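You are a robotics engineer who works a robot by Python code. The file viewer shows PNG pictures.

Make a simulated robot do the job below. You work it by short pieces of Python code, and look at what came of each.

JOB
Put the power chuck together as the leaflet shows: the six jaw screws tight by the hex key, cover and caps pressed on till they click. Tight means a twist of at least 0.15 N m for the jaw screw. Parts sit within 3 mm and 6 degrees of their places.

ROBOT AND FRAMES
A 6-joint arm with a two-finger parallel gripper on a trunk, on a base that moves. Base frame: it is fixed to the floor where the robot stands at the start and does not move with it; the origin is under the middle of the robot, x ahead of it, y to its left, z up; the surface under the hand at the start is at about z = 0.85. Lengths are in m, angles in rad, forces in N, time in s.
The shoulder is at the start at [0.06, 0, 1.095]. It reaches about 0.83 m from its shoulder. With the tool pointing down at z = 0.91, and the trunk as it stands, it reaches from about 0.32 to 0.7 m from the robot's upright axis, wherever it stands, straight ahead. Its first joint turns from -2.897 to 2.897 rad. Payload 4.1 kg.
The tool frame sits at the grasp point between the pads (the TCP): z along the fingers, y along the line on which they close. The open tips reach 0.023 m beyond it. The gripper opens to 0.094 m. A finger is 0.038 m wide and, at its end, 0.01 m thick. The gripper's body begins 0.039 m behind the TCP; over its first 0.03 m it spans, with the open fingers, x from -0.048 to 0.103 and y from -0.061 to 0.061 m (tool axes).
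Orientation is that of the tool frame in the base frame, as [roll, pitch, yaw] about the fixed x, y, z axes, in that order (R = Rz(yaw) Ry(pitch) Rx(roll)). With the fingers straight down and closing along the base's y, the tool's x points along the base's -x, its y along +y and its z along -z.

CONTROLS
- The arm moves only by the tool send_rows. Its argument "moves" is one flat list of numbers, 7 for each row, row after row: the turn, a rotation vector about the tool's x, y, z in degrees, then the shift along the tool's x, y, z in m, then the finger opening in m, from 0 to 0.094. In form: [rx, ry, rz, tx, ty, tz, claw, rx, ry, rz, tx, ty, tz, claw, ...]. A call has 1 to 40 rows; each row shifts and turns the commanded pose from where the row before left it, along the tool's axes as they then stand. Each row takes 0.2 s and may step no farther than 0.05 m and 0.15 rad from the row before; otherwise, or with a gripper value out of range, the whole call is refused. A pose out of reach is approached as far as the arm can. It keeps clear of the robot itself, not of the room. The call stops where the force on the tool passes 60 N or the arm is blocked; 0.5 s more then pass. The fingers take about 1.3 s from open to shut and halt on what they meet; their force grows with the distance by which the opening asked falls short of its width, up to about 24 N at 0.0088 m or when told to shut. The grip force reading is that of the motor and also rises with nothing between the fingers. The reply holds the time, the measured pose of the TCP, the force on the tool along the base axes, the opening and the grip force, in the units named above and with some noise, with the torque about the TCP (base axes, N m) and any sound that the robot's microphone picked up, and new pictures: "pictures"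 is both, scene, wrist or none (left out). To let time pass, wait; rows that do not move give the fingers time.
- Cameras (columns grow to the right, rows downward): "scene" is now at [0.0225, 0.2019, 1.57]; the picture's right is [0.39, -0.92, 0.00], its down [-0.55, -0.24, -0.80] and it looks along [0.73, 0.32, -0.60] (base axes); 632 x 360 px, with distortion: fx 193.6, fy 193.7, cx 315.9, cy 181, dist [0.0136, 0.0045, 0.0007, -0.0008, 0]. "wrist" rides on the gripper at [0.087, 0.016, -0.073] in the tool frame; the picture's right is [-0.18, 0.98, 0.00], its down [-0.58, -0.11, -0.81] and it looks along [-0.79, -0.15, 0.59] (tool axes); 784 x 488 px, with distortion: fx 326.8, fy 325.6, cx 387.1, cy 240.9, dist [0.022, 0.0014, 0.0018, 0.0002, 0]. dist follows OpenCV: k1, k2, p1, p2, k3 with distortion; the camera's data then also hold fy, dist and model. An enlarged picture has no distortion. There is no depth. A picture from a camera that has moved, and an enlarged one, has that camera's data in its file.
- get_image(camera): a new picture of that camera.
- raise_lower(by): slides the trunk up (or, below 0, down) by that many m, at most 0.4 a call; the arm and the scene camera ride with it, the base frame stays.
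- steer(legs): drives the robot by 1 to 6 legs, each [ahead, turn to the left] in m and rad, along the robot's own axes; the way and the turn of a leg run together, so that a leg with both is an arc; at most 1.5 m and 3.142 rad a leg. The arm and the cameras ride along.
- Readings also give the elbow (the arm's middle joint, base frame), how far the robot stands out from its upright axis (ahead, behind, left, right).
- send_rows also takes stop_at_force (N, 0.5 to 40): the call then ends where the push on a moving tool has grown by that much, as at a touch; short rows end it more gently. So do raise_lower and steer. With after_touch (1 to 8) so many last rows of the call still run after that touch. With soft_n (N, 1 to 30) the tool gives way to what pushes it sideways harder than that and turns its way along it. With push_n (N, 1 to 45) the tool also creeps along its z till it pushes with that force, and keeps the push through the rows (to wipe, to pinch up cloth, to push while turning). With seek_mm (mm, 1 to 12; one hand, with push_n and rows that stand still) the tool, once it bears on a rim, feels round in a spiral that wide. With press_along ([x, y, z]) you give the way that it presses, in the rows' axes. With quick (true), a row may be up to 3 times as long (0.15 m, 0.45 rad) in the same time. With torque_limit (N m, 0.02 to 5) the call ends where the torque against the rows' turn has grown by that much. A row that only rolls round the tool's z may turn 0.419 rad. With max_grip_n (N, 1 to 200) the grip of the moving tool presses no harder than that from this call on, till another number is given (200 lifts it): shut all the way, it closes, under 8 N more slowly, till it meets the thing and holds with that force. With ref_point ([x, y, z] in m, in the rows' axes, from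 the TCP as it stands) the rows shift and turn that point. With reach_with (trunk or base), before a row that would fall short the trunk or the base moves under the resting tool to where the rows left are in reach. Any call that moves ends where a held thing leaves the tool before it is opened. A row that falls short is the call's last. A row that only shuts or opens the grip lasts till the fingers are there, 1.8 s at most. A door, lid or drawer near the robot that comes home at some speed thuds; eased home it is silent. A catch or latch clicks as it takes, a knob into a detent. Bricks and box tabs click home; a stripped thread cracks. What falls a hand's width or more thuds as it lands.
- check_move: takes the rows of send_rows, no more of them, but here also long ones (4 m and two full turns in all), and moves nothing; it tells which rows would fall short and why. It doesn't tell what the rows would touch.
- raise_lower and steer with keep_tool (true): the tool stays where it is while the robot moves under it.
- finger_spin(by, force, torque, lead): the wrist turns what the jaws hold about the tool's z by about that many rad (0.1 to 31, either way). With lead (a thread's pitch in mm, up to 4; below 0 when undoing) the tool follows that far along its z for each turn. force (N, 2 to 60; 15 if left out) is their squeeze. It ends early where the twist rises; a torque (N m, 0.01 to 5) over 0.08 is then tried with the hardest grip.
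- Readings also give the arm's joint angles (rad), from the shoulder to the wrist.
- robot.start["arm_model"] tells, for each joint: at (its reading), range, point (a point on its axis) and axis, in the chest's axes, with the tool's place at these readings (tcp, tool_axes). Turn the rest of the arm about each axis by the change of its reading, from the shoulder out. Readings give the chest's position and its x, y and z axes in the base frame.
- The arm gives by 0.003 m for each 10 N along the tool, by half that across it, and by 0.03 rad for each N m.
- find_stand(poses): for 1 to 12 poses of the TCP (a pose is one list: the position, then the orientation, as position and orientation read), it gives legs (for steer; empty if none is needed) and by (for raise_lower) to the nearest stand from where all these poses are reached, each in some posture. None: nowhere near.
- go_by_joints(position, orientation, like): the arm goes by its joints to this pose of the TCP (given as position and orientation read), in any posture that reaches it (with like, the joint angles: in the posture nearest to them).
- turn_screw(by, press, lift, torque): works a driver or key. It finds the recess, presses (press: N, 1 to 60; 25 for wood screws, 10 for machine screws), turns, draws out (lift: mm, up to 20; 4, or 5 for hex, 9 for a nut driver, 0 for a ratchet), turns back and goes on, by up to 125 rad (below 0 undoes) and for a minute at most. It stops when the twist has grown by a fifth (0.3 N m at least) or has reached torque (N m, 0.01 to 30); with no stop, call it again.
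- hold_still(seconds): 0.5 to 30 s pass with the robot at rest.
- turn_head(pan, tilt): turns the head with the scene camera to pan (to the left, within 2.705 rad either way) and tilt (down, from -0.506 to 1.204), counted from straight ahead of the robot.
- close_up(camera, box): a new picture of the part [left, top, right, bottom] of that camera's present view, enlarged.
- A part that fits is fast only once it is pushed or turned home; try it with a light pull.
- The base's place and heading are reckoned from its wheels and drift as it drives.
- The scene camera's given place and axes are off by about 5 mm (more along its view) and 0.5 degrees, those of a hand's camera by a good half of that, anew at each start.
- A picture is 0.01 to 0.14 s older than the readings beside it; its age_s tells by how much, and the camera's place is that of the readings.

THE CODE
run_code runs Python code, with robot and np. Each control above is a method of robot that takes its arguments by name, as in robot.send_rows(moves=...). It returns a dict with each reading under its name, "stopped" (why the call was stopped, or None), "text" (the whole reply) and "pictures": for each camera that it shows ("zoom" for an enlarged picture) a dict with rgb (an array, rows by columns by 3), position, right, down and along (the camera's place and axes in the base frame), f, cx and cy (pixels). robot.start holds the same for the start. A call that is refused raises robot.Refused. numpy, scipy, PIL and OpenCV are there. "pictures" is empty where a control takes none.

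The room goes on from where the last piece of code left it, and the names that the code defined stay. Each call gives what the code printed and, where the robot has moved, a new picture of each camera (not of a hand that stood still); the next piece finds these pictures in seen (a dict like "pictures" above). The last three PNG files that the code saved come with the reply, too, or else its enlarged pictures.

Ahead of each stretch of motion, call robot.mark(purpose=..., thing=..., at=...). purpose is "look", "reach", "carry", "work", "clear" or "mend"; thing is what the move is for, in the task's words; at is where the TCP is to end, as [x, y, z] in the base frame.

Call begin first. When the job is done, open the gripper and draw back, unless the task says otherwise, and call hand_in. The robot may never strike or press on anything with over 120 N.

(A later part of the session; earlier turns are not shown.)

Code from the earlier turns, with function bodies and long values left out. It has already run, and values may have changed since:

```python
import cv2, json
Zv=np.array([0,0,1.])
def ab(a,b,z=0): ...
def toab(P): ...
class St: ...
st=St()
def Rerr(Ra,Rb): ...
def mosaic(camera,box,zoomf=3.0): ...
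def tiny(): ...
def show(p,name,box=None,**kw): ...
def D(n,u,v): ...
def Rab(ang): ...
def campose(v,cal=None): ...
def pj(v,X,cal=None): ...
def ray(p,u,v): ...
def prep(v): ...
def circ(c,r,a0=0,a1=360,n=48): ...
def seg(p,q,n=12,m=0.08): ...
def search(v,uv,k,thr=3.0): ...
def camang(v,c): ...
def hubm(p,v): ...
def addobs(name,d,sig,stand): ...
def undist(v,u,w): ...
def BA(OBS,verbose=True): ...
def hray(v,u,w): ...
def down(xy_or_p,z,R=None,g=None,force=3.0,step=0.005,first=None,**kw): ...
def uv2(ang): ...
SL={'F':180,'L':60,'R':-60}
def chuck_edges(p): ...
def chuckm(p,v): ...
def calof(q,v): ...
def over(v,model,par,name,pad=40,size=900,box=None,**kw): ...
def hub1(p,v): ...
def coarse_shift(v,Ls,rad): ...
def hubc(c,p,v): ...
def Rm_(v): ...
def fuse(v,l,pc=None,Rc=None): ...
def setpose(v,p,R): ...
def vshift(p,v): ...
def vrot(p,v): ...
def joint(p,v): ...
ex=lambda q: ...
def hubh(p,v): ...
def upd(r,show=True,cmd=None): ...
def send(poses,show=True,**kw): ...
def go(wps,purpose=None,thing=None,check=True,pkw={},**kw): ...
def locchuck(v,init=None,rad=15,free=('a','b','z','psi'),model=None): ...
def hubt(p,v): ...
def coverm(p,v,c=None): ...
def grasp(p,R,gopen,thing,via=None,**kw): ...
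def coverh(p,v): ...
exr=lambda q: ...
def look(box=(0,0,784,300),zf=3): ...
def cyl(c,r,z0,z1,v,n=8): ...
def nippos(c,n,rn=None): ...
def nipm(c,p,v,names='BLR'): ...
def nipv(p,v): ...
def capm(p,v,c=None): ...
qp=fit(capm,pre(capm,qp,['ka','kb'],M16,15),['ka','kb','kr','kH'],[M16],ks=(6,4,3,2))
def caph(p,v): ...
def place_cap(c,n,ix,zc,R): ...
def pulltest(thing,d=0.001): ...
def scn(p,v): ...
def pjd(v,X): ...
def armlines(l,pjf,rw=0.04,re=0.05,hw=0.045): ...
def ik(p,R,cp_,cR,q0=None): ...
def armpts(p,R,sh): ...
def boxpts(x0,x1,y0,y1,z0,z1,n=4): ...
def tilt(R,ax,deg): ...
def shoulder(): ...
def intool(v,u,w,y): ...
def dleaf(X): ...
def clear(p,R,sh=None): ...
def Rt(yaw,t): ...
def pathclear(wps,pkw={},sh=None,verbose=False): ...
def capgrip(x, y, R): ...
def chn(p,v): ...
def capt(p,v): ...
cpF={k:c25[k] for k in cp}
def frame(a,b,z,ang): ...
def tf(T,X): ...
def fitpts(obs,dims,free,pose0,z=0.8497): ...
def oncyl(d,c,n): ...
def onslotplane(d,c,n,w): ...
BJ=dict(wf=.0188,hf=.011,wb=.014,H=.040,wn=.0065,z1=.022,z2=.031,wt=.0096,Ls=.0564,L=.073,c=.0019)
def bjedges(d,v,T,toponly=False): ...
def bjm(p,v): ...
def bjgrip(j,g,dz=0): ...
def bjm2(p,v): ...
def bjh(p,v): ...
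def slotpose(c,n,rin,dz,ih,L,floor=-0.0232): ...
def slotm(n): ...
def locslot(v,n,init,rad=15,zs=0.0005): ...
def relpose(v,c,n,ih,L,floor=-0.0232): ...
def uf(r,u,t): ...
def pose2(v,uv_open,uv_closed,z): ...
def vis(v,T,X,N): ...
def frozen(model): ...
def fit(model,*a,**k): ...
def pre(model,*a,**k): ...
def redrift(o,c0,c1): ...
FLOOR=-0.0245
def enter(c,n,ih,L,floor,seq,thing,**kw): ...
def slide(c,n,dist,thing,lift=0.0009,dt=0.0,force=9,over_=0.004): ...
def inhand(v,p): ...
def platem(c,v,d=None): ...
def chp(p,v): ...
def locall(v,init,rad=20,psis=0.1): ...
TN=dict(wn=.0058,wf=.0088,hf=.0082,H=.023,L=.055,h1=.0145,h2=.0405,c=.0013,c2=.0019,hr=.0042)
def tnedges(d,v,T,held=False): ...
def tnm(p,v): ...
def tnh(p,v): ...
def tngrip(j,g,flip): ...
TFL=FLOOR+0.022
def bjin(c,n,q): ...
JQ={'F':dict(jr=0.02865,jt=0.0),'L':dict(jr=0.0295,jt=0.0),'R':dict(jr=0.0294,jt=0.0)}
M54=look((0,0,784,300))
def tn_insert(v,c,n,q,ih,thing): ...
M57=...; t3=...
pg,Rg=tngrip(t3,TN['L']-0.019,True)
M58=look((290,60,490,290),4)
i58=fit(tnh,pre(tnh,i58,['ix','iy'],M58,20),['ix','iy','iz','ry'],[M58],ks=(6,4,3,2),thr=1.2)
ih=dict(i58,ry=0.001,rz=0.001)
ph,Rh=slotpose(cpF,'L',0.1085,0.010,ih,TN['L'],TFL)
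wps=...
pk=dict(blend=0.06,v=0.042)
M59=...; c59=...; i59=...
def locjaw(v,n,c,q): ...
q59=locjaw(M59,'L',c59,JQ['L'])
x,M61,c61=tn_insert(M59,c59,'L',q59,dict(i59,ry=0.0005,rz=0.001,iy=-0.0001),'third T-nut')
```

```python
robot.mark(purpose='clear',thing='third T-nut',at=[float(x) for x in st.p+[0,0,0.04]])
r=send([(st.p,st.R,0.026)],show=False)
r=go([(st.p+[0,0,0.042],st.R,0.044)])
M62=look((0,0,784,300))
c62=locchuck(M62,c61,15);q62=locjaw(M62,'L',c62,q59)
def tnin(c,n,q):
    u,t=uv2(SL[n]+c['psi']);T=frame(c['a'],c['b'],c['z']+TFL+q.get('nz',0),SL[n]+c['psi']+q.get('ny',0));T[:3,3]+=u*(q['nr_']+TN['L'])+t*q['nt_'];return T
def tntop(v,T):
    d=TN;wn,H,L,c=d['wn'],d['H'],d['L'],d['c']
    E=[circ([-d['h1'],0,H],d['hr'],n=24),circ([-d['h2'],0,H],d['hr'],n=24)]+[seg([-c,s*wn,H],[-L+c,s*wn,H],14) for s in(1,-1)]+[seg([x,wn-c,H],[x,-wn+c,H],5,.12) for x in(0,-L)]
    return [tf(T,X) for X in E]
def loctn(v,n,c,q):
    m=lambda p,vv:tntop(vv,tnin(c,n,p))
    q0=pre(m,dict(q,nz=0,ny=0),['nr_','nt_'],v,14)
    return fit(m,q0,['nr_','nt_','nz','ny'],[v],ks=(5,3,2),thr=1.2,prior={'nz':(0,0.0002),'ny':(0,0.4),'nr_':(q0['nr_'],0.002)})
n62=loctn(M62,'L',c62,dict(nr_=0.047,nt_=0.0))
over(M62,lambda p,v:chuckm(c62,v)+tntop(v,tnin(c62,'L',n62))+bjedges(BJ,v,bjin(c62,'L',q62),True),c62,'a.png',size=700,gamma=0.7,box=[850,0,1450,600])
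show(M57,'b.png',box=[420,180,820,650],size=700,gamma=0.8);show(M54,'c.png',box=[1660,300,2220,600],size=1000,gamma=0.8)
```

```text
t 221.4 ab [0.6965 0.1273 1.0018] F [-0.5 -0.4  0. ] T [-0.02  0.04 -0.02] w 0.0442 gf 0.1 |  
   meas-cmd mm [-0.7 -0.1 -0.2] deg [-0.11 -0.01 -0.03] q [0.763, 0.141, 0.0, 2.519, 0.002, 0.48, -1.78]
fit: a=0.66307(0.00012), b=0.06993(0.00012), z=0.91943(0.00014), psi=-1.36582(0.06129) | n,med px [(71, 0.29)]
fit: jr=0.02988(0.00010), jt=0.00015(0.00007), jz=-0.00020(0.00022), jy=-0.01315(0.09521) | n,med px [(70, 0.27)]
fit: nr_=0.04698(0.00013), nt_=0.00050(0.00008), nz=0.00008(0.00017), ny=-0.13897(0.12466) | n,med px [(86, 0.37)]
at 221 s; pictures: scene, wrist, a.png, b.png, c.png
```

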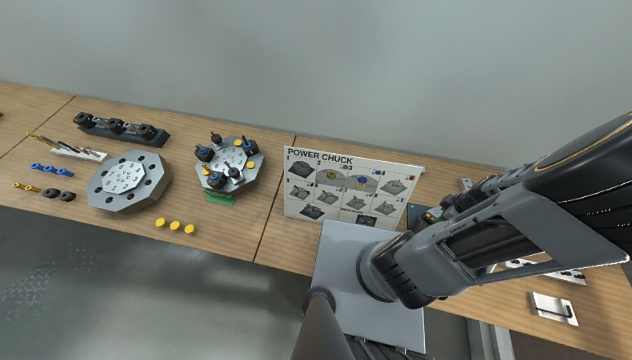

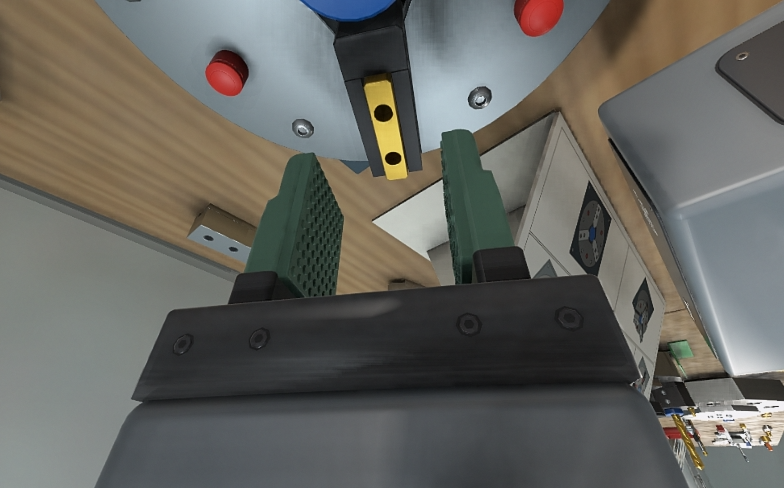

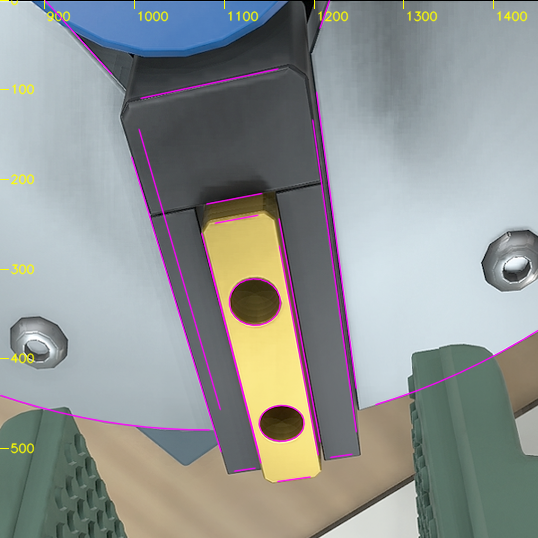

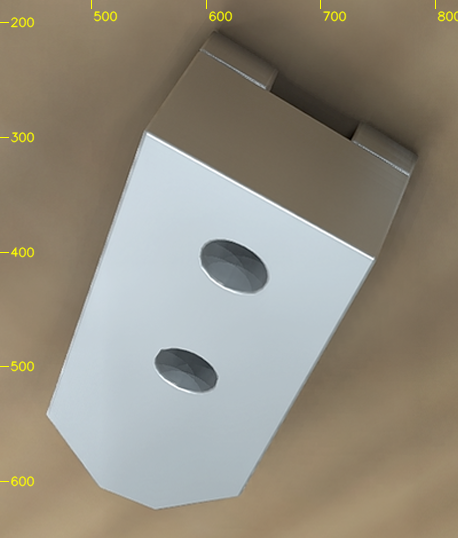

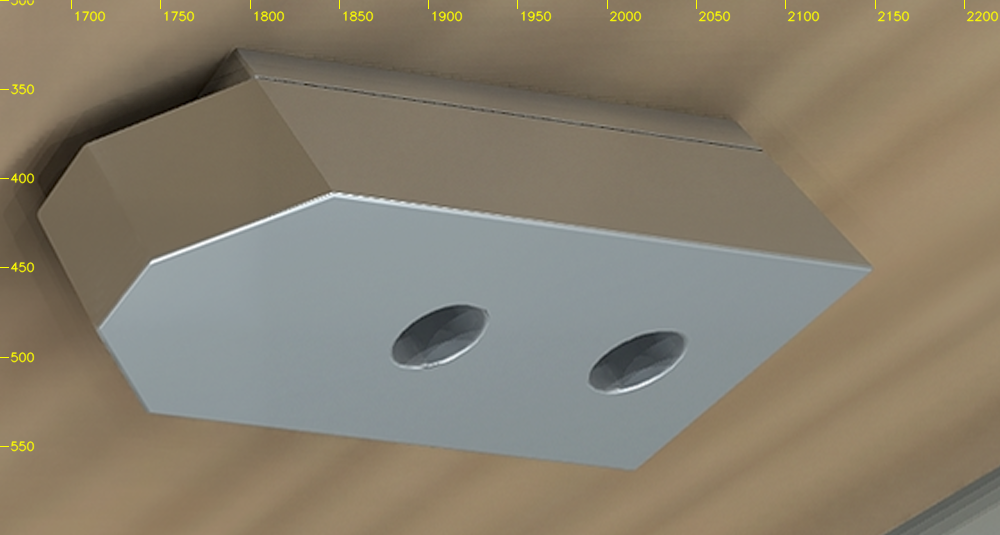

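```python
pa={'0,w,H':(145,131),'0,-w,H':(376,259),'-Lb,w,H':(47,413),'-L,wn,H':(100,487),'-L,-wn,H':(156,509),'-Lb,-w,H':(238,496),'-h1,0,H':(234,266.5),'-h2,0,H':(186,370.5),'0,w,hg':(201,50),'0,-w,hg':(410,176),'0,wg,hg':(268,89),'0,-wg,hg':(351,140),'0,w,0':(214,29),'0,-w,0':(418,152),'0,wg,0':(280,67),'0,-wg,0':(361,120)}
pb={'0,w,H':(872,268),'0,-w,H':(636,470),'-Lb,w,H':(333,193),'-L,wn,H':(150,262),'-L,-wn,H':(98,329),'-Lb,-w,H':(149,413),'-h1,0,H':(638,362),'-h2,0,H':(440,337),'0,w,hg':(764,150),'0,w,0':(734,118),'-Lb,w,hg':(256,77),'-Lb,w,0':(237,48),'-L,wn,hg':(85,145),'-L,-wn,hg':(37,214)}
TJ=dict(w=.016,H=.029,Lb=.065,L=.079,wn=.005,h1=.015,h2=.041,hg=.006,wg=.0065)
pA,dA=fitpts([('b',pa)],TJ,list(TJ),(0.884,0.436,101));pB,dB=fitpts([('c',pb)],TJ,[k for k in TJ if k!='wg'],(0.94,-0.03,20))
```

```text
poses [[  0.8834   0.4377 101.6046]] rms 0.62 {'w': np.float64(15.85), 'H': np.float64(28.24), 'Lb': np.float64(66.52), 'L': np.float64(80.55), 'wn': np.float64(4.77), 'h1': np.float64(14.83), 'h2': np.float64(40.91), 'hg': np.float64(6.22), 'wg': np.float64(6.38)}
poses [[ 0.9372 -0.0413  9.4656]] rms 0.62 {'w': np.float64(15.99), 'H': np.float64(28.09), 'Lb': np.float64(66.82), 'L': np.float64(80.99), 'wn': np.float64(4.9), 'h1': np.float64(14.6), 'h2': np.float64(40.73), 'hg': np.float64(6.26)}
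at 221 s; pictures: none, as the robot has not moved
```

```python
TJ=dict(w=.016,H=.0282,Lb=.0667,L=.081,wn=.0049,h1=.0147,h2=.0408,hg=.0062,wg=.0064,hr=.0046)
def tjedges(d,v,T,held=False):
    w,H,Lb,L,wn,hg=[d[k] for k in('w','H','Lb','L','wn','hg')];w_=w-0.0002
    E=[circ([-d['h1'],0,H],d['hr'],n=24),circ([-d['h2'],0,H],d['hr'],n=24),seg([0,w,H],[0,-w,H],10),seg([-L,wn,H],[-L,-wn,H],5,.15)]
    for s in(1,-1): E+=[seg([0,s*w_,H],[-Lb,s*w_,H],14),seg([-Lb,s*w_,H],[-L,s*wn,H],7,.12)]
    X=seg([-L,wn,hg],[-L,-wn,hg],5,.15)
    if vis(v,T,X,[(-1,0,0)]): E.append(X)
    for s in(1,-1):
        X=seg([-Lb,s*w,hg],[-L,s*wn,hg],7,.12)
        if vis(v,T,X,[(-0.61,s*0.79,0)]): E.append(X)
        X=seg([0,s*w,0],[0,s*d['wg'],0],5,.15)
        if vis(v,T,X,[(1,0,0)]): E+=[X,X+[0,0,hg]]
    return [tf(T,X) for X in E]
def tjm(p,v): return tjedges(dict(TJ,**{k:p[k] for k in TJ if k in p}),v,frame(p['a'],p['b'],p['z'],p['ang']))
def tjh(p,v): return tjedges(TJ,v,inhand(v,p),True)
k3=dict(a=pA[0,0],b=pA[0,1],z=0.8497,ang=pA[0,2]);k2=dict(a=pB[0,0],b=pB[0,1],z=0.8497,ang=pB[0,2])
def tjgrip(j,g,flip=False): return tf(frame(j['a'],j['b'],0.8497,j['ang']),[-g,0,0.0135+0.023])[0],Rab(j['ang']+(0 if flip else 180))
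pg,Rg=tjgrip(k3,0.042);print(toab(pg),clear(pg,Rg))
wps=[(st.p+ab(0.03,-0.025,0.03),st.R,0.046),(ab(0.90,0.12,1.04),Rab(270),0.05),(ab(0.905,0.34,1.02),Rg,0.05),(pg+[0,0,0.085],Rg,0.05),(pg+[0,0,0.055],Rg,0.05)]
pk=dict(blend=0.06,v=0.042)
if pathclear(wps,pk,verbose=True)>20:
    r=go(wps,'reach','top jaw behind the leaflet',pkw=pk)
    M63=look((0,0,784,300))
    k3=fit(tjm,pre(tjm,k3,['a','b'],M63,40),['a','b','ang'],[M63],ks=(8,5,3,2))
    kk=fit(tjm,dict(k3,**TJ),['a','b','z','ang','hr','h1','h2','L','hg','Lb'],[M63],ks=(4,3,2))
    over(M63,tjm,kk,'a.png',size=700,pad=60)
```

```text
[0.8918 0.3965 0.8862] [0.0306 0.0657 0.0566 0.0932]
rows 15 min clearance [forearm,hand,gripper,wall] mm [45. 53. 53. 81.] at rows [14 14 11 10]
[[130. 135. 126. 125. 131. 132. 123. 107.  97.  95.  93.  83.  65.  50.  45.]
 [106. 109.  98.  95. 102. 104.  94.  75.  65.  65.  65.  63.  56.  53.  53.]
 [ 88.  92.  85.  83.  90.  93.  81.  62.  58.  57.  56.  53.  56.  66.  71.]
 [272. 242. 204. 166. 130. 106.  90.  86.  84.  83.  81.  83.  90.  93.  93.]]
t 224.8 ab [0.8934 0.3959 0.9395] F [ 0.7 -0.6 -0.6] T [ 0.   -0.01  0.02] w 0.0499 gf 0.0 |  
   meas-cmd mm [ 1.6 -0.6 -1.7] deg [-0.48  0.26  0.01] q [-0.206, 0.6, 0.0, 2.035, -0.003, 0.511, -1.56]
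fit: a=0.88407(0.00007), b=0.43675(0.00004), ang=101.40771(0.08869) | n,med px [(111, 0.47)]
fit: a=0.88408(0.00006), b=0.43806(0.00028), z=0.84830(0.00028), ang=101.47128(0.06916), hr=0.00476(0.00004), h1=0.01489(0.00012), h2=0.04117(0.00014), L=0.08125(0.00019), hg=0.00565(0.00021), Lb=0.06739(0.00024) | n,med px [(123, 0.17)]
at 225 s; pictures: scene, wrist, c.png, a.png
```

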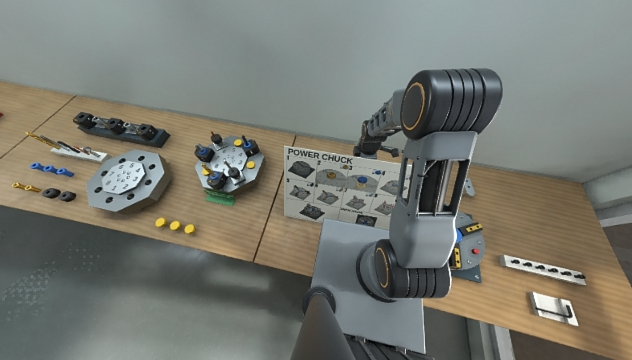

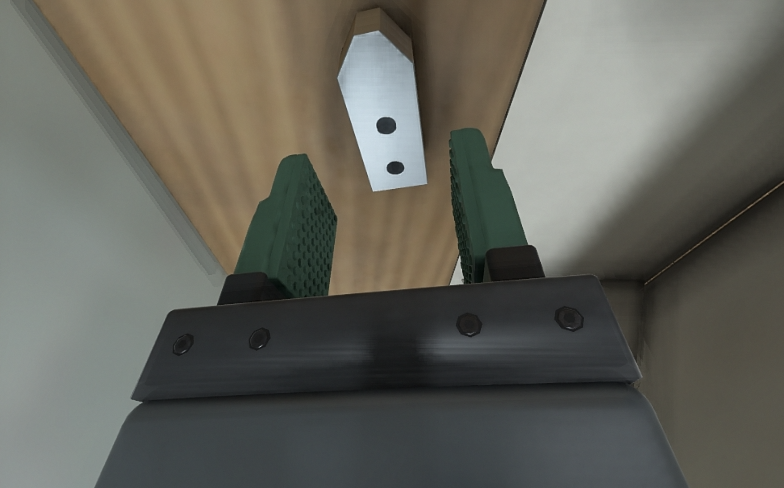

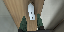

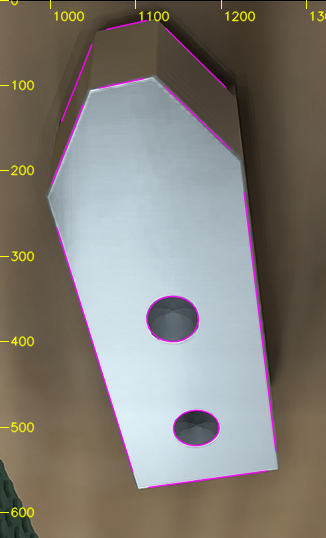

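```python
TJ.update(w=0.0159,L=0.0805,hr=0.0047,hg=0.006,h1=0.0147,h2=0.0407)
k3=fit(tjm,k3,['a','b','ang'],[M63],ks=(4,3,2))
pg,Rg=tjgrip(k3,0.042)
r=grasp(pg,Rg,0.046,'top jaw')
M64=look((255,30,516,300))
i64=dict(ix=-0.042,iy=0,iz=0.0365,rx=0,ry=0,rz=0)
i64=fit(tjh,pre(tjh,i64,['ix','iy'],M64,20),['ix','iy','iz','ry'],[M64],ks=(6,4,3,2),thr=1.2)
print('tool tilt at pick',Rerr(Rg,st.R).round(2),'TCP over table',st.p[2]-0.8497)
JFL=FLOOR+0.040
def tjpose(c,n,nq,dz,ih,dr=0.0):
    rout=nq['nr_']+TN['L']-TN['h1']+TJ['h1']+dr
    return slotpose(dict(c,dt=nq['nt_']),n,rout-TJ['L'],dz,ih,TJ['L'],JFL)
def tjrel(v,c,n,nq,ih):
    u,t=uv2(SL[n]+c['psi']);T=inhand(v,ih);Tn=tnin(c,n,nq)
    d=[tf(T,[-TJ[k],0,0])[0]-tf(Tn,[-TN[k],0,0.018])[0] for k in('h1','h2')]
    print('jaw holes - nut holes: r %.2f t %.2f / %.2f  gap %.2f / %.2f mm roll %.2f'%(d[0]@u*1e3,d[0]@t*1e3,d[1]@t*1e3,d[0][2]*1e3,d[1][2]*1e3,np.degrees(T[2,1])));return np.array([d[0]@u,(d[0]+d[1])@t/2,(d[0][2]+d[1][2])/2])
ih=dict(i64,ry=0.001,rz=0.001)
ph,Rh=tjpose(c62,'L',n62,0.022,ih)
wps=[(pg+[0,0,0.10],Rg,0.0),(ab(0.905,0.32,1.03),Rg,0.0),(ab(0.89,0.13,1.04),Rab(265),0.0),(ph+ab(0.02,-0.01,0.035),Rh,0.0),(ph,Rh,0.0)]
if pathclear(wps,pk)>20:
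    r=go(wps,'carry','top jaw',pkw=pk)
    M65=look((0,0,784,300))
    c65=locchuck(M65,c62,25)
    i65=fit(tjh,pre(tjh,ih,['ix','iy'],M65,6),['ix','iy','iz','ry'],[M65],ks=(4,3,2),thr=1.2);d=tjrel(M65,c65,'L',n62,i65)
    over(M65,lambda p,v:chuckm(c65,v)+tjh(i65,v)+bjedges(BJ,v,bjin(c65,'L',q62),True),c65,'a.png',size=1100,gamma=0.8,box=[400,0,1900,800])
```

```text
fit: a=0.88416(0.00006), b=0.43673(0.00003), ang=101.48401(0.07400) | n,med px [(124, 0.36)]
t 226.7 ab [0.8926 0.3962 0.886 ] F [0.1 0.2 0. ] T [-0.02 -0.02  0.01] w 0.0318 gf 23.7 |  
fit: ix=-0.04167(0.00009), iy=-0.00008(0.00003), iz=0.03641(0.00007), ry=-0.00410(0.00138) | n,med px [(100, 0.32)]
tool tilt at pick [ 0.02 -0.08  0.19] TCP over table 0.036608228048322866
rows 16 min clearance [forearm,hand,gripper,wall] mm [36. 54. 50. 83.] at rows [0 1 3 4]
t 230.3 ab [0.6917 0.1225 0.9927] F [ 0.2  0.  -0.8] T [-0.02 -0.    0.01] w 0.0318 gf 23.8 |  
   meas-cmd mm [-2.4  0.7 -0.6] deg [ 0.21 -0.17 -0.33] q [0.792, 0.175, 0.0, 2.52, 0.012, 0.447, -1.817]
fit: a=0.66224(0.00013), b=0.07055(0.00012), z=0.91873(0.00013), psi=-1.42230(0.09777) | n,med px [(60, 0.3)]
fit: ix=-0.04145(0.00010), iy=-0.00006(0.00004), iz=0.03652(0.00007), ry=0.00186(0.00181) | n,med px [(107, 0.41)]
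jaw holes - nut holes: r -1.11 t 1.43 / 1.49  gap 21.69 / 21.61 mm roll -0.15
at 230 s; pictures: scene, wrist, c.png, a.png
```

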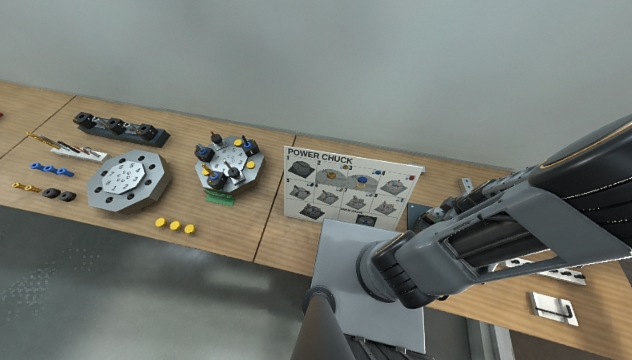

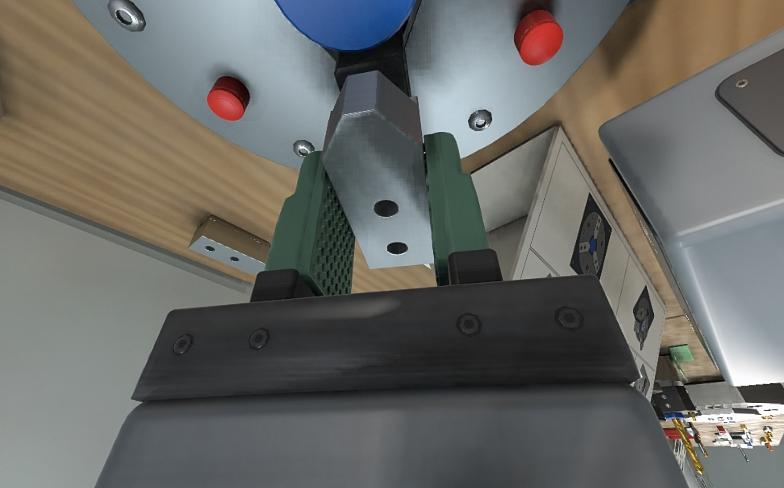

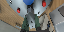

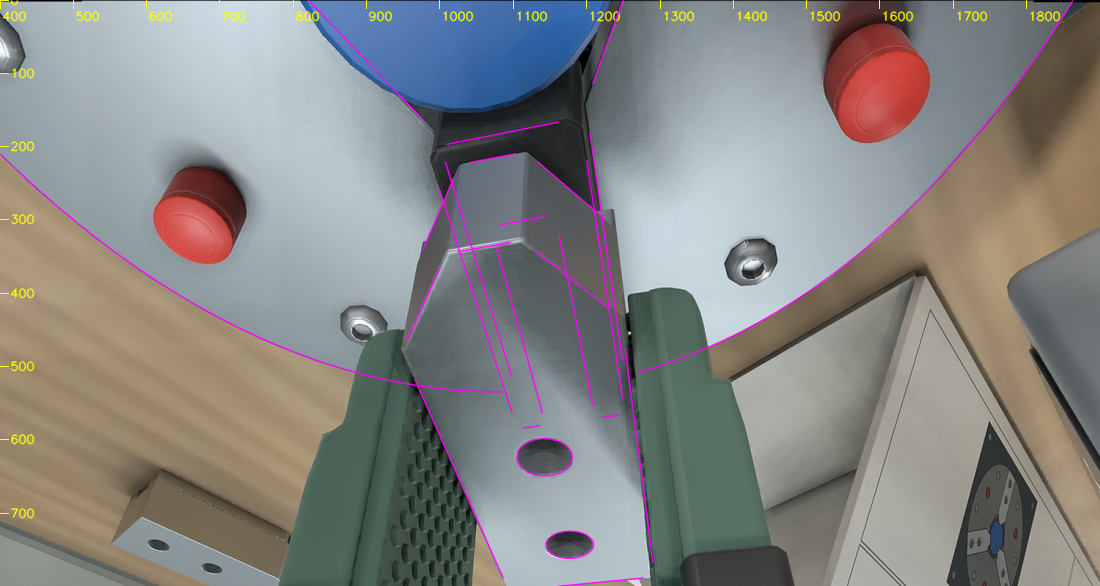

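```python
def boxv(x0,x1,w,z0,z1): return np.array([[x,y,z] for x in(x0,x1) for y in(-w,w) for z in(z0,z1)])
TJV=np.array([[x,s*y,z] for x,y in((0,.016),(-.0667,.016),(-.0805,.005)) for s in(1,-1) for z in(0,.0282)])
PLACED={}   # top jaws on the chuck: name -> nut parameters
NQ={'L':n62}
def masked(v,c,held=None,pad=5):
    prep(v);m=v['mask'].astype(np.uint8).copy();H=[]
    for n in SL: H.append(tf(bjin(c,n,JQ[n]),boxv(-BJ['L'],0,BJ['wb'],0.0245,BJ['H'])))
    for n,nq in PLACED.items():
        T=tnin(c,n,nq);T[2,3]+=0.018;H.append(tf(T,TJV))
    C=ab(c['a'],c['b'],c['z']);H.append(np.r_[circ(C,0.0295),circ(C+Zv*0.0152,0.0265)])
    if held is not None: H.append(held)
    H.append(v['tp']+boxv(-0.03,0.03,0.06,-0.039,-0.07)@v['tR'].T)
    for X in H:
        o,Rm=campose(v);X=X[(X-o)@Rm[:,2]>0.01]
        if len(X)<3: continue
        h=cv2.convexHull(np.round(pj(v,X)).clip(-2e4,2e4).astype(np.int32));cv2.fillConvexPoly(m,h,1);cv2.polylines(m,[h],True,1,2*pad)
    w=dict(v);w['mask']=m>0;return w
CAPZ=0.0
def chx(p,v):
    E=chuckm(p,v)
    for n in 'BLR':
        x=nippos(p,n)+Zv*CAPZ;o,Rm=campose(v)
        E+=capm(qp,v,x)
    return E
def locx(v,init,held=None,rad=15,psi=None,plate=False):
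    m=(lambda p,vv:chx(p,vv)+platem(p,vv)) if plate else chx
    q=pre(m,init,['a','b'],v,rad) if rad else init
    w=masked(v,q,held)
    return fit(m,q,['a','b','z','psi'],[w],ks=(5,3,2),prior={'psi':(init['psi'] if psi is None else psi,0.06)})
JQ.update(L=dict(jr=0.0299,jt=0.00015),R=dict(jr=0.0297,jt=0.0002))
c62=locx(M62,c62,psi=-1.42,rad=0);n62=loctn(M62,'L',c62,n62);NQ['L']=n62;q62=locjaw(M62,'L',c62,q62)
c65=locx(M65,c65,tf(inhand(M65,i65),TJV),psi=c62['psi'],rad=0);d=tjrel(M65,c65,'L',n62,i65)
over(M65,lambda p,v:chx(c65,v)+bjedges(BJ,v,bjin(c65,'L',q62),True),c65,'a.png',size=1200,gamma=0.8,box=[550,0,1750,500])
```

```text
fit: a=0.66291(0.00004), b=0.06980(0.00004), z=0.91964(0.00006), psi=-1.42191(0.03024) | n,med px [(100, 0.34)]
fit: nr_=0.04704(0.00013), nt_=0.00055(0.00008), nz=0.00006(0.00017), ny=-0.09246(0.12767) | n,med px [(86, 0.42)]
fit: jr=0.02998(0.00010), jt=0.00021(0.00007), jz=-0.00015(0.00023), jy=-0.00540(0.09392) | n,med px [(71, 0.33)]
fit: a=0.66219(0.00004), b=0.07043(0.00004), z=0.91887(0.00006), psi=-1.44019(0.02623) | n,med px [(116, 0.47)]
jaw holes - nut holes: r -1.04 t 1.44 / 1.51  gap 21.57 / 21.48 mm roll -0.15
at 230 s; pictures: a.png
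```

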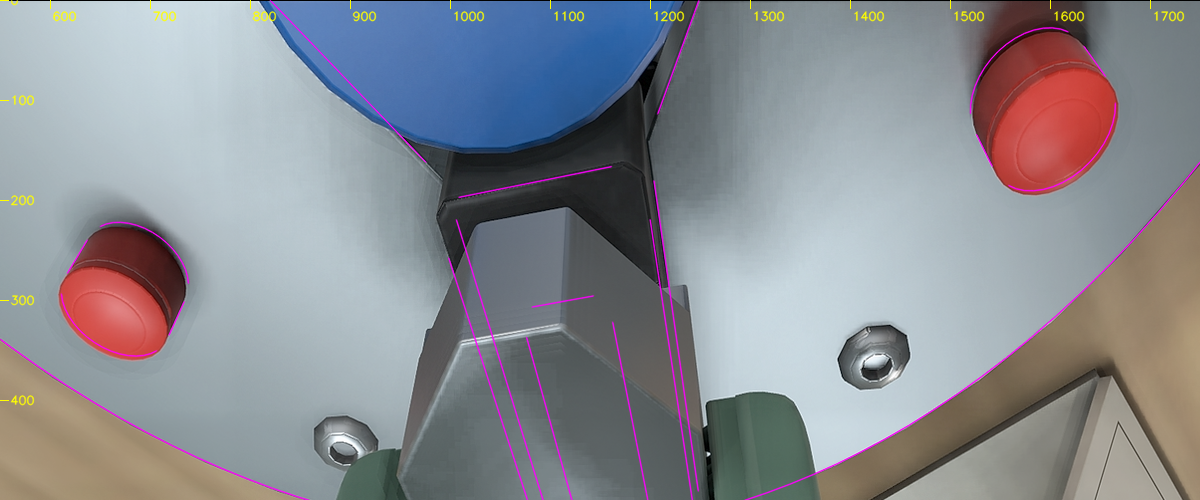

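```python
CAPZ=0.0007
c62=locx(M62,c62,psi=-1.42,rad=0);n62=loctn(M62,'L',c62,n62);NQ['L']=n62
c65=locx(M65,c65,tf(inhand(M65,i65),TJV),psi=c62['psi'],rad=0);d=tjrel(M65,c65,'L',n62,i65)
def tj_lower(c,n,nq,ih,thing):
    ih=dict(ih,ry=0.001,rz=0.001);u,t=uv2(SL[n]+c['psi'])
    h0=st.p[2]-tjpose(c,n,nq,0,ih)[0][2]
    dzs=[h for h in np.arange(h0-0.004,0.006,-0.004)]+[0.0045,0.002,0.0,-0.0015,-0.003]
    ps=[tjpose(c,n,nq,h,ih)+(0.0,) for h in dzs]
    robot.mark(purpose='carry',thing=thing,at=[float(x) for x in tjpose(c,n,nq,0,ih)[0]])
    r=send(ps,stop_at_force=3);uf(r,u,t)
    v=look((0,0,784,300));i2=fit(tjh,ih,['ix','iy','iz','ry'],[v],ks=(4,3,2),thr=1.2)
    c2=locx(v,c,tf(inhand(v,i2),TJV),psi=c['psi'],rad=10);d=tjrel(v,c2,n,nq,i2)
    over(v,lambda p,vv:chx(c2,vv)+tjh(i2,vv),c2,'a.png',size=1000,gamma=0.8,box=[300,0,2000,800])
    return d,v,c2,i2
d,M66,c66,i66=tj_lower(c65,'L',n62,i65,'top jaw')
```

```text
fit: a=0.66283(0.00003), b=0.06990(0.00003), z=0.91977(0.00005), psi=-1.49374(0.02453) | n,med px [(123, 0.43)]
fit: nr_=0.04690(0.00013), nt_=0.00056(0.00008), nz=0.00004(0.00017), ny=-0.03631(0.13061) | n,med px [(86, 0.43)]
fit: a=0.66214(0.00003), b=0.07049(0.00003), z=0.91921(0.00005), psi=-1.48993(0.02008) | n,med px [(151, 0.37)]
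jaw holes - nut holes: r -0.92 t 1.45 / 1.53  gap 21.24 / 21.16 mm roll -0.15
t 232.4 ab [0.6945 0.122  0.9723] F [ 1.2  0.2 -1.6] T [ 0.02 -0.01  0.03] w 0.0318 gf 23.7 | stopped in row 8: the force on the tool changed by as much as was asked; the commanded pose now lies on the ro 
   F out/t/z [ 0.8 -0.9 -1.6] T [ 0.   -0.02  0.03]
fit: ix=-0.04142(0.00010), iy=-0.00006(0.00004), iz=0.03654(0.00007), ry=0.00262(0.00170) | n,med px [(109, 0.41)]
fit: a=0.66298(0.00003), b=0.06974(0.00003), z=0.91959(0.00004), psi=-1.44560(0.01894) | n,med px [(152, 0.35)]
jaw holes - nut holes: r 0.13 t -0.14 / -0.07  gap 0.74 / 0.82 mm roll 0.21
at 232 s; pictures: scene, wrist, c.png, a.png
```

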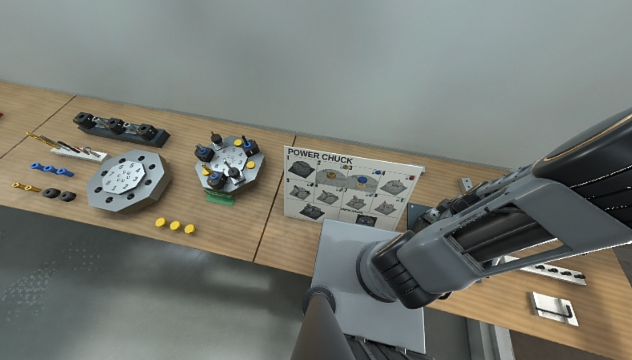

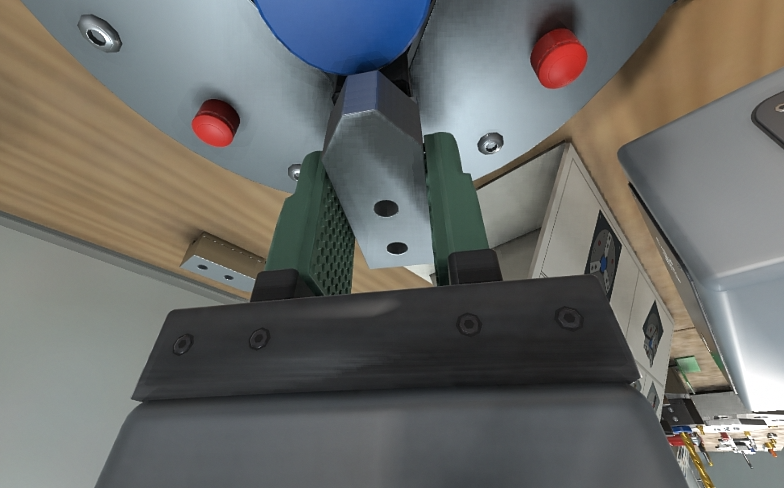

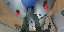

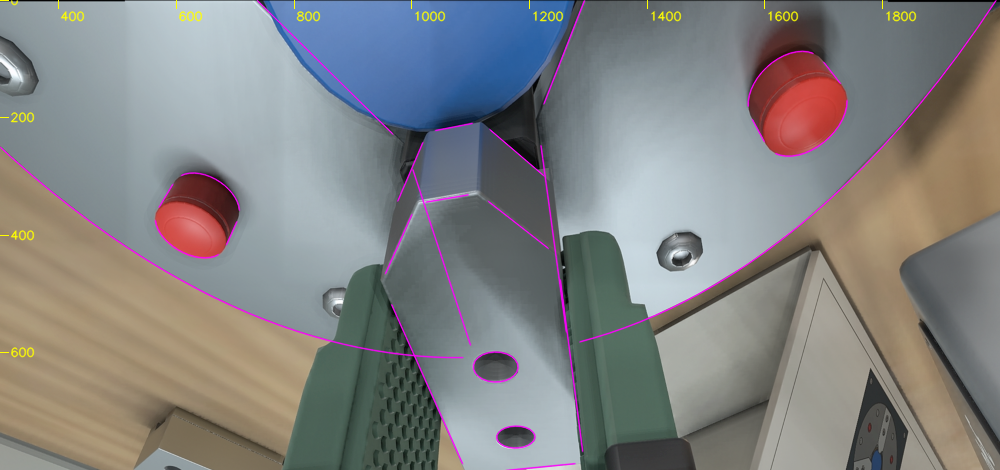

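```python
def tj_release(d,n,c,thing,nq):
    u,t=uv2(SL[n]+c['psi']);p0=st.p-u*d[0]*0.7-Zv*(max(d[2],0)+0.0003)
    r=send([(p0,st.R,0.0),(p0,st.R,0.0)]);uf(r,u,t)
    robot.mark(purpose='clear',thing=thing,at=[float(x) for x in st.p+[0,0,0.04]])
    r=send([(st.p,st.R,0.046)],show=False)
    r=go([(st.p+[0,0,0.04],st.R,0.05)],check=False)
    PLACED[n]=nq
    v=look((0,0,784,300));c2=locx(v,c,psi=c['psi'],rad=12)
    q=loctj(v,n,c2,nq);return v,c2,q
def tjin(c,n,q):
    u,t=uv2(SL[n]+c['psi']);T=frame(c['a'],c['b'],c['z']+JFL+q.get('kz',0),SL[n]+c['psi']+q.get('ky',0));T[:3,3]+=u*q['ro']+t*q['kt'];return T
def loctj(v,n,c,nq):
    m=lambda p,vv:tjedges(TJ,vv,tjin(c,n,p));ro=nq['nr_']+TN['L']-TN['h1']+TJ['h1']
    q0=pre(m,dict(ro=ro,kt=nq['nt_'],kz=0,ky=0),['ro','kt'],v,12)
    q=fit(m,q0,['ro','kt','kz','ky'],[v],ks=(5,3,2),thr=1.2,prior={'kz':(0,0.0003),'ky':(0,0.5)})
    print('   jaw vs nut: r %.2f t %.2f z %.2f mm'%((q['ro']-ro)*1e3,(q['kt']-nq['nt_'])*1e3,q['kz']*1e3));return q
M67,c67,KL=tj_release(d,'L',c66,'top jaw',n62)
k2['a']+=0.000;pg,Rg=tjgrip(k2,0.042);print(toab(pg))
r=go([(ab(0.80,0.04,1.015),Rab(215),0.05),(pg+[0,0,0.055],Rg,0.05)],'reach','second top jaw',pkw=dict(blend=0.06))
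M68=look((0,0,784,300))
k2=fit(tjm,pre(tjm,k2,['a','b'],M68,40),['a','b','ang'],[M68],ks=(8,5,3,2))
over(M68,tjm,k2,'a.png',size=500,pad=60);over(M67,lambda p,v:chx(c67,v)+tjedges(TJ,v,tjin(c67,'L',KL)),c67,'b.png',size=800,box=[500,0,1800,700])
```

```text
t 232.9 ab [0.6945 0.122  0.972 ] F [ 0.1 -0.2  0.8] T [ 0.   -0.02  0.01] w 0.0318 gf 23.8 |  
   F out/t/z [-0.1 -0.2  0.8] T [-0.02 -0.01  0.01]
t 234.7 ab [0.6949 0.1239 1.0116] F [ 0.2 -1.  -0.7] T [ 0.02 -0.03 -0.03] w 0.0497 gf 0.0 |  
   meas-cmd mm [0.5 2.1 0.3] deg [ 0.03 -0.01  0.05] q [0.777, 0.113, 0.0, 2.508, -0.003, 0.524, -1.787]
fit: a=0.66295(0.00003), b=0.07022(0.00004), z=0.91970(0.00006), psi=-1.48221(0.02530) | n,med px [(120, 0.36)]
fit: ro=0.10239(0.00006), kt=0.00007(0.00005), kz=0.00058(0.00009), ky=-0.30011(0.06930) | n,med px [(122, 0.32)]
   jaw vs nut: r 0.29 t -0.49 z 0.58 mm
[ 0.8958 -0.0482  0.8862]
t 237.0 ab [ 0.8964 -0.0497  0.9413] F [ 0.   0.5 -0.5] T [0.02 0.01 0.  ] w 0.0497 gf 0.1 |  
   meas-cmd mm [ 0.6 -1.5  0.1] deg [-0.04 -0.1   0.37] q [0.747, 0.892, 0.0, 1.44, 0.002, 0.808, -0.915]
fit: a=0.93501(0.00003), b=-0.04012(0.00007), ang=9.61097(0.07719) | n,med px [(108, 0.49)]
at 237 s; pictures: scene, wrist, c.png, a.png, b.png
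```

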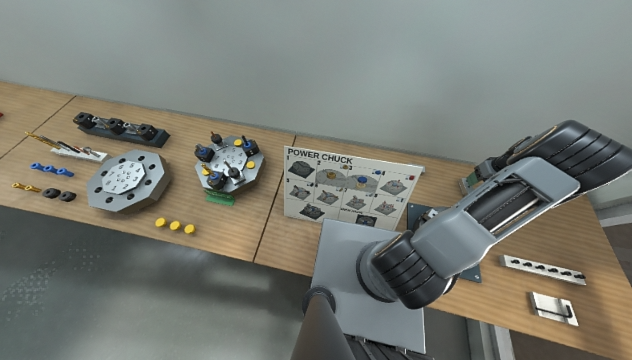

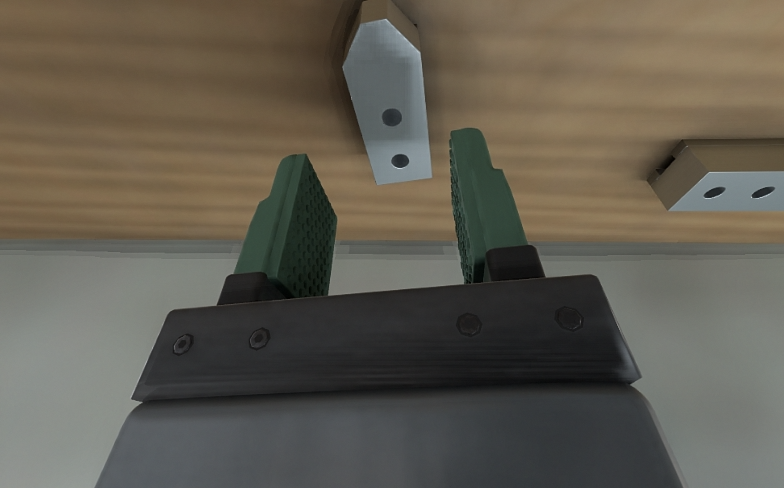

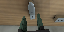

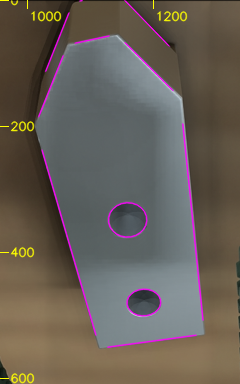

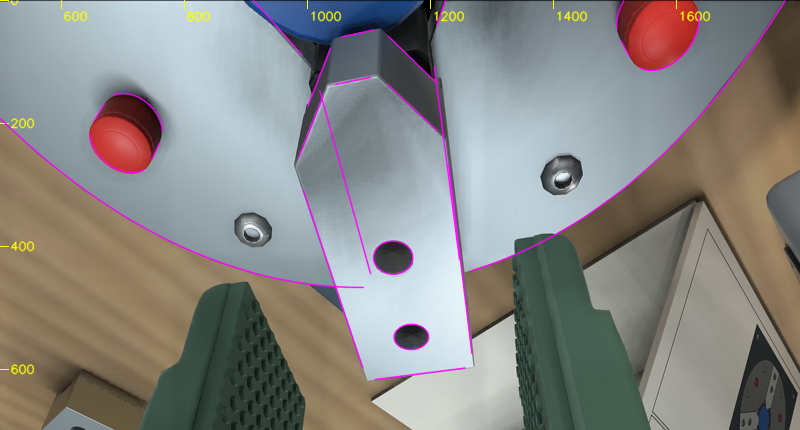

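```python
cpF.update(a=0.6630,b=0.0700,psi=-1.47,z=0.9197)
pg,Rg=tjgrip(k2,0.042)
r=grasp(pg,Rg,0.046,'second top jaw')
M69=look((255,30,516,300))
i69=fit(tjh,pre(tjh,i64,['ix','iy'],M69,20),['ix','iy','iz','ry'],[M69],ks=(6,4,3,2),thr=1.2)
print('tool tilt at pick',Rerr(Rg,st.R).round(2),'TCP over table',st.p[2]-0.8497)
ih=dict(i69,ry=0.001,rz=0.001);nR=dict(nr_=0.0467,nt_=0.0)
ph,Rh=tjpose(cpF,'R',nR,0.055,ih,dr=0.022)
r=go([(pg+[0,0,0.09],Rg,0.0),(ph+ab(0.05,-0.01,0.005),Rab(130),0.0),(ph,Rh,0.0)],'carry','second top jaw',pkw=pk)
M70=look((0,0,784,300))
i70=fit(tjh,pre(tjh,ih,['ix','iy'],M70,6),['ix','iy','iz','ry'],[M70],ks=(4,3,2),thr=1.2)
c70=locx(M70,cpF,tf(inhand(M70,i70),TJV),rad=25)
def maskheld(v,X,pad=5):
    prep(v);m=v['mask'].astype(np.uint8).copy();h=cv2.convexHull(np.round(pj(v,X)).astype(np.int32));cv2.fillConvexPoly(m,h,1);cv2.polylines(m,[h],True,1,2*pad);w=dict(v);w['mask']=m>0;return w
w=maskheld(M70,tf(inhand(M70,i70),TJV))
n70=loctn(w,'R',c70,nR);q70=locjaw(w,'R',c70,JQ['R'])
over(M70,lambda p,v:chx(c70,v)+tjh(i70,v)+tntop(v,tnin(c70,'R',n70))+bjedges(BJ,v,bjin(c70,'R',q70),True),c70,'a.png',size=1100,gamma=0.8,box=[500,0,1800,600])
```

```text
t 238.7 ab [ 0.8931 -0.0473  0.8865] F [1.  0.4 0.2] T [-0.02 -0.01 -0.01] w 0.0317 gf 23.9 |  
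fit: ix=-0.04217(0.00009), iy=-0.00005(0.00004), iz=0.03630(0.00007), ry=0.00220(0.00136) | n,med px [(98, 0.37)]
tool tilt at pick [ 0.15  0.07 -0.17] TCP over table 0.03647490464075631
t 241.7 ab [ 0.7021 -0.0011  1.0268] F [ 0.7 -0.9 -1.5] T [ 0.06  0.02 -0.03] w 0.0317 gf 24.1 |  
   meas-cmd mm [0.  0.7 0.3] deg [-0.33  0.1  -0.16] q [1.004, 0.311, 0.0, 2.149, -0.009, 0.677, 0.08]
fit: ix=-0.04239(0.00011), iy=-0.00021(0.00004), iz=0.03631(0.00008), ry=-0.00387(0.00147) | n,med px [(94, 0.53)]
fit: a=0.66337(0.00005), b=0.06932(0.00013), z=0.91931(0.00017), psi=-1.44693(0.05534) | n,med px [(72, 0.26)]
fit: nr_=0.04641(0.00009), nt_=0.00021(0.00024), nz=0.00004(0.00019), ny=0.07957(0.33999) | n,med px [(37, 0.56)]
fit: jr=0.03031(0.00011), jt=0.00034(0.00016), jz=-0.00002(0.00028), jy=-0.04631(0.19239) | n,med px [(27, 0.23)]
at 242 s; pictures: scene, wrist, c.png, a.png
```

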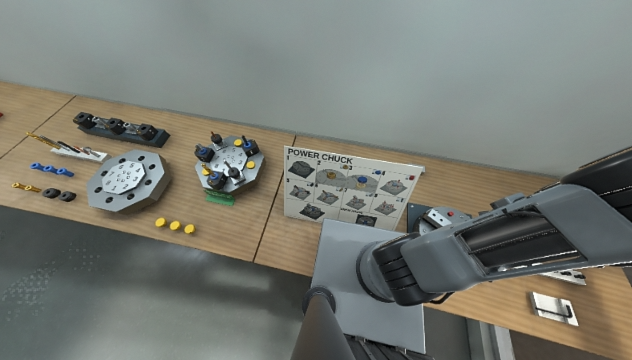

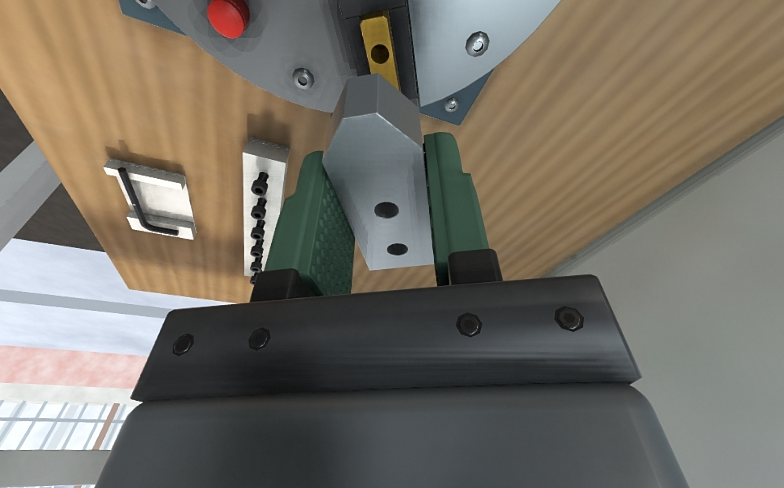

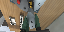

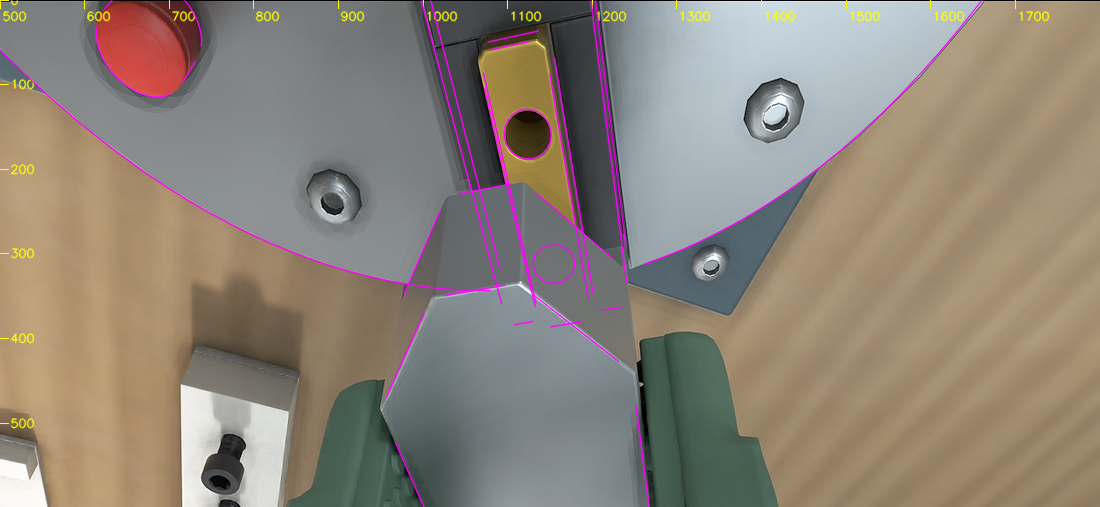

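```python
n70=dict(n70,ny=0,nz=0);NQ['R']=n70
ih=dict(i69,ry=0.001,rz=0.001)
ph,Rh=tjpose(c70,'R',n70,0.014,ih)
r=go([(ph+[0,0,0.012],Rh,0.0),(ph,Rh,0.0)],'carry','second top jaw',pkw=dict(v=0.025,blend=0.01))
M71=look((0,0,784,300))
i71=fit(tjh,ih,['ix','iy','iz','ry'],[M71],ks=(4,3,2),thr=1.2)
c71=locx(M71,c70,tf(inhand(M71,i71),TJV),rad=15,psi=-1.46);d=tjrel(M71,c71,'R',n70,i71)
d,M72,c72,i72=tj_lower(c71,'R',n70,i71,'second top jaw')
```

```text
t 242.9 ab [0.6921 0.0168 0.9852] F [-0.2  0.8 -1.6] T [-0.   -0.03 -0.01] w 0.0317 gf 24.1 |  
   meas-cmd mm [ 0.2 -0.5  0.1] deg [0.35 0.03 0.05] q [1.004, 0.377, 0.0, 2.229, 0.01, 0.538, 0.065]
fit: ix=-0.04235(0.00010), iy=-0.00020(0.00004), iz=0.03628(0.00007), ry=-0.00345(0.00145) | n,med px [(93, 0.41)]
fit: a=0.66350(0.00003), b=0.06971(0.00003), z=0.91942(0.00005), psi=-1.46981(0.02226) | n,med px [(136, 0.39)]
jaw holes - nut holes: r 0.49 t -0.08 / -0.08  gap 13.63 / 13.61 mm roll 0.28
t 244.4 ab [0.692  0.0175 0.9717] F [-0.4  0.3 -0.3] T [0.   0.01 0.03] w 0.0317 gf 24.3 | stopped in row 5: the force on the tool changed by as much as was asked; the commanded pose now lies on the ro 
   F out/t/z [-0.5 -0.2 -0.3] T [-0.01  0.01  0.03]
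fit: ix=-0.04231(0.00011), iy=-0.00024(0.00004), iz=0.03629(0.00007), ry=-0.00225(0.00152) | n,med px [(95, 0.44)]
fit: a=0.66369(0.00003), b=0.07030(0.00003), z=0.91908(0.00004), psi=-1.41344(0.02041) | n,med px [(153, 0.47)]
jaw holes - nut holes: r 0.26 t -0.47 / -0.45  gap 0.86 / 0.69 mm roll 0.10
at 244 s; pictures: scene, wrist, c.png, a.png
```

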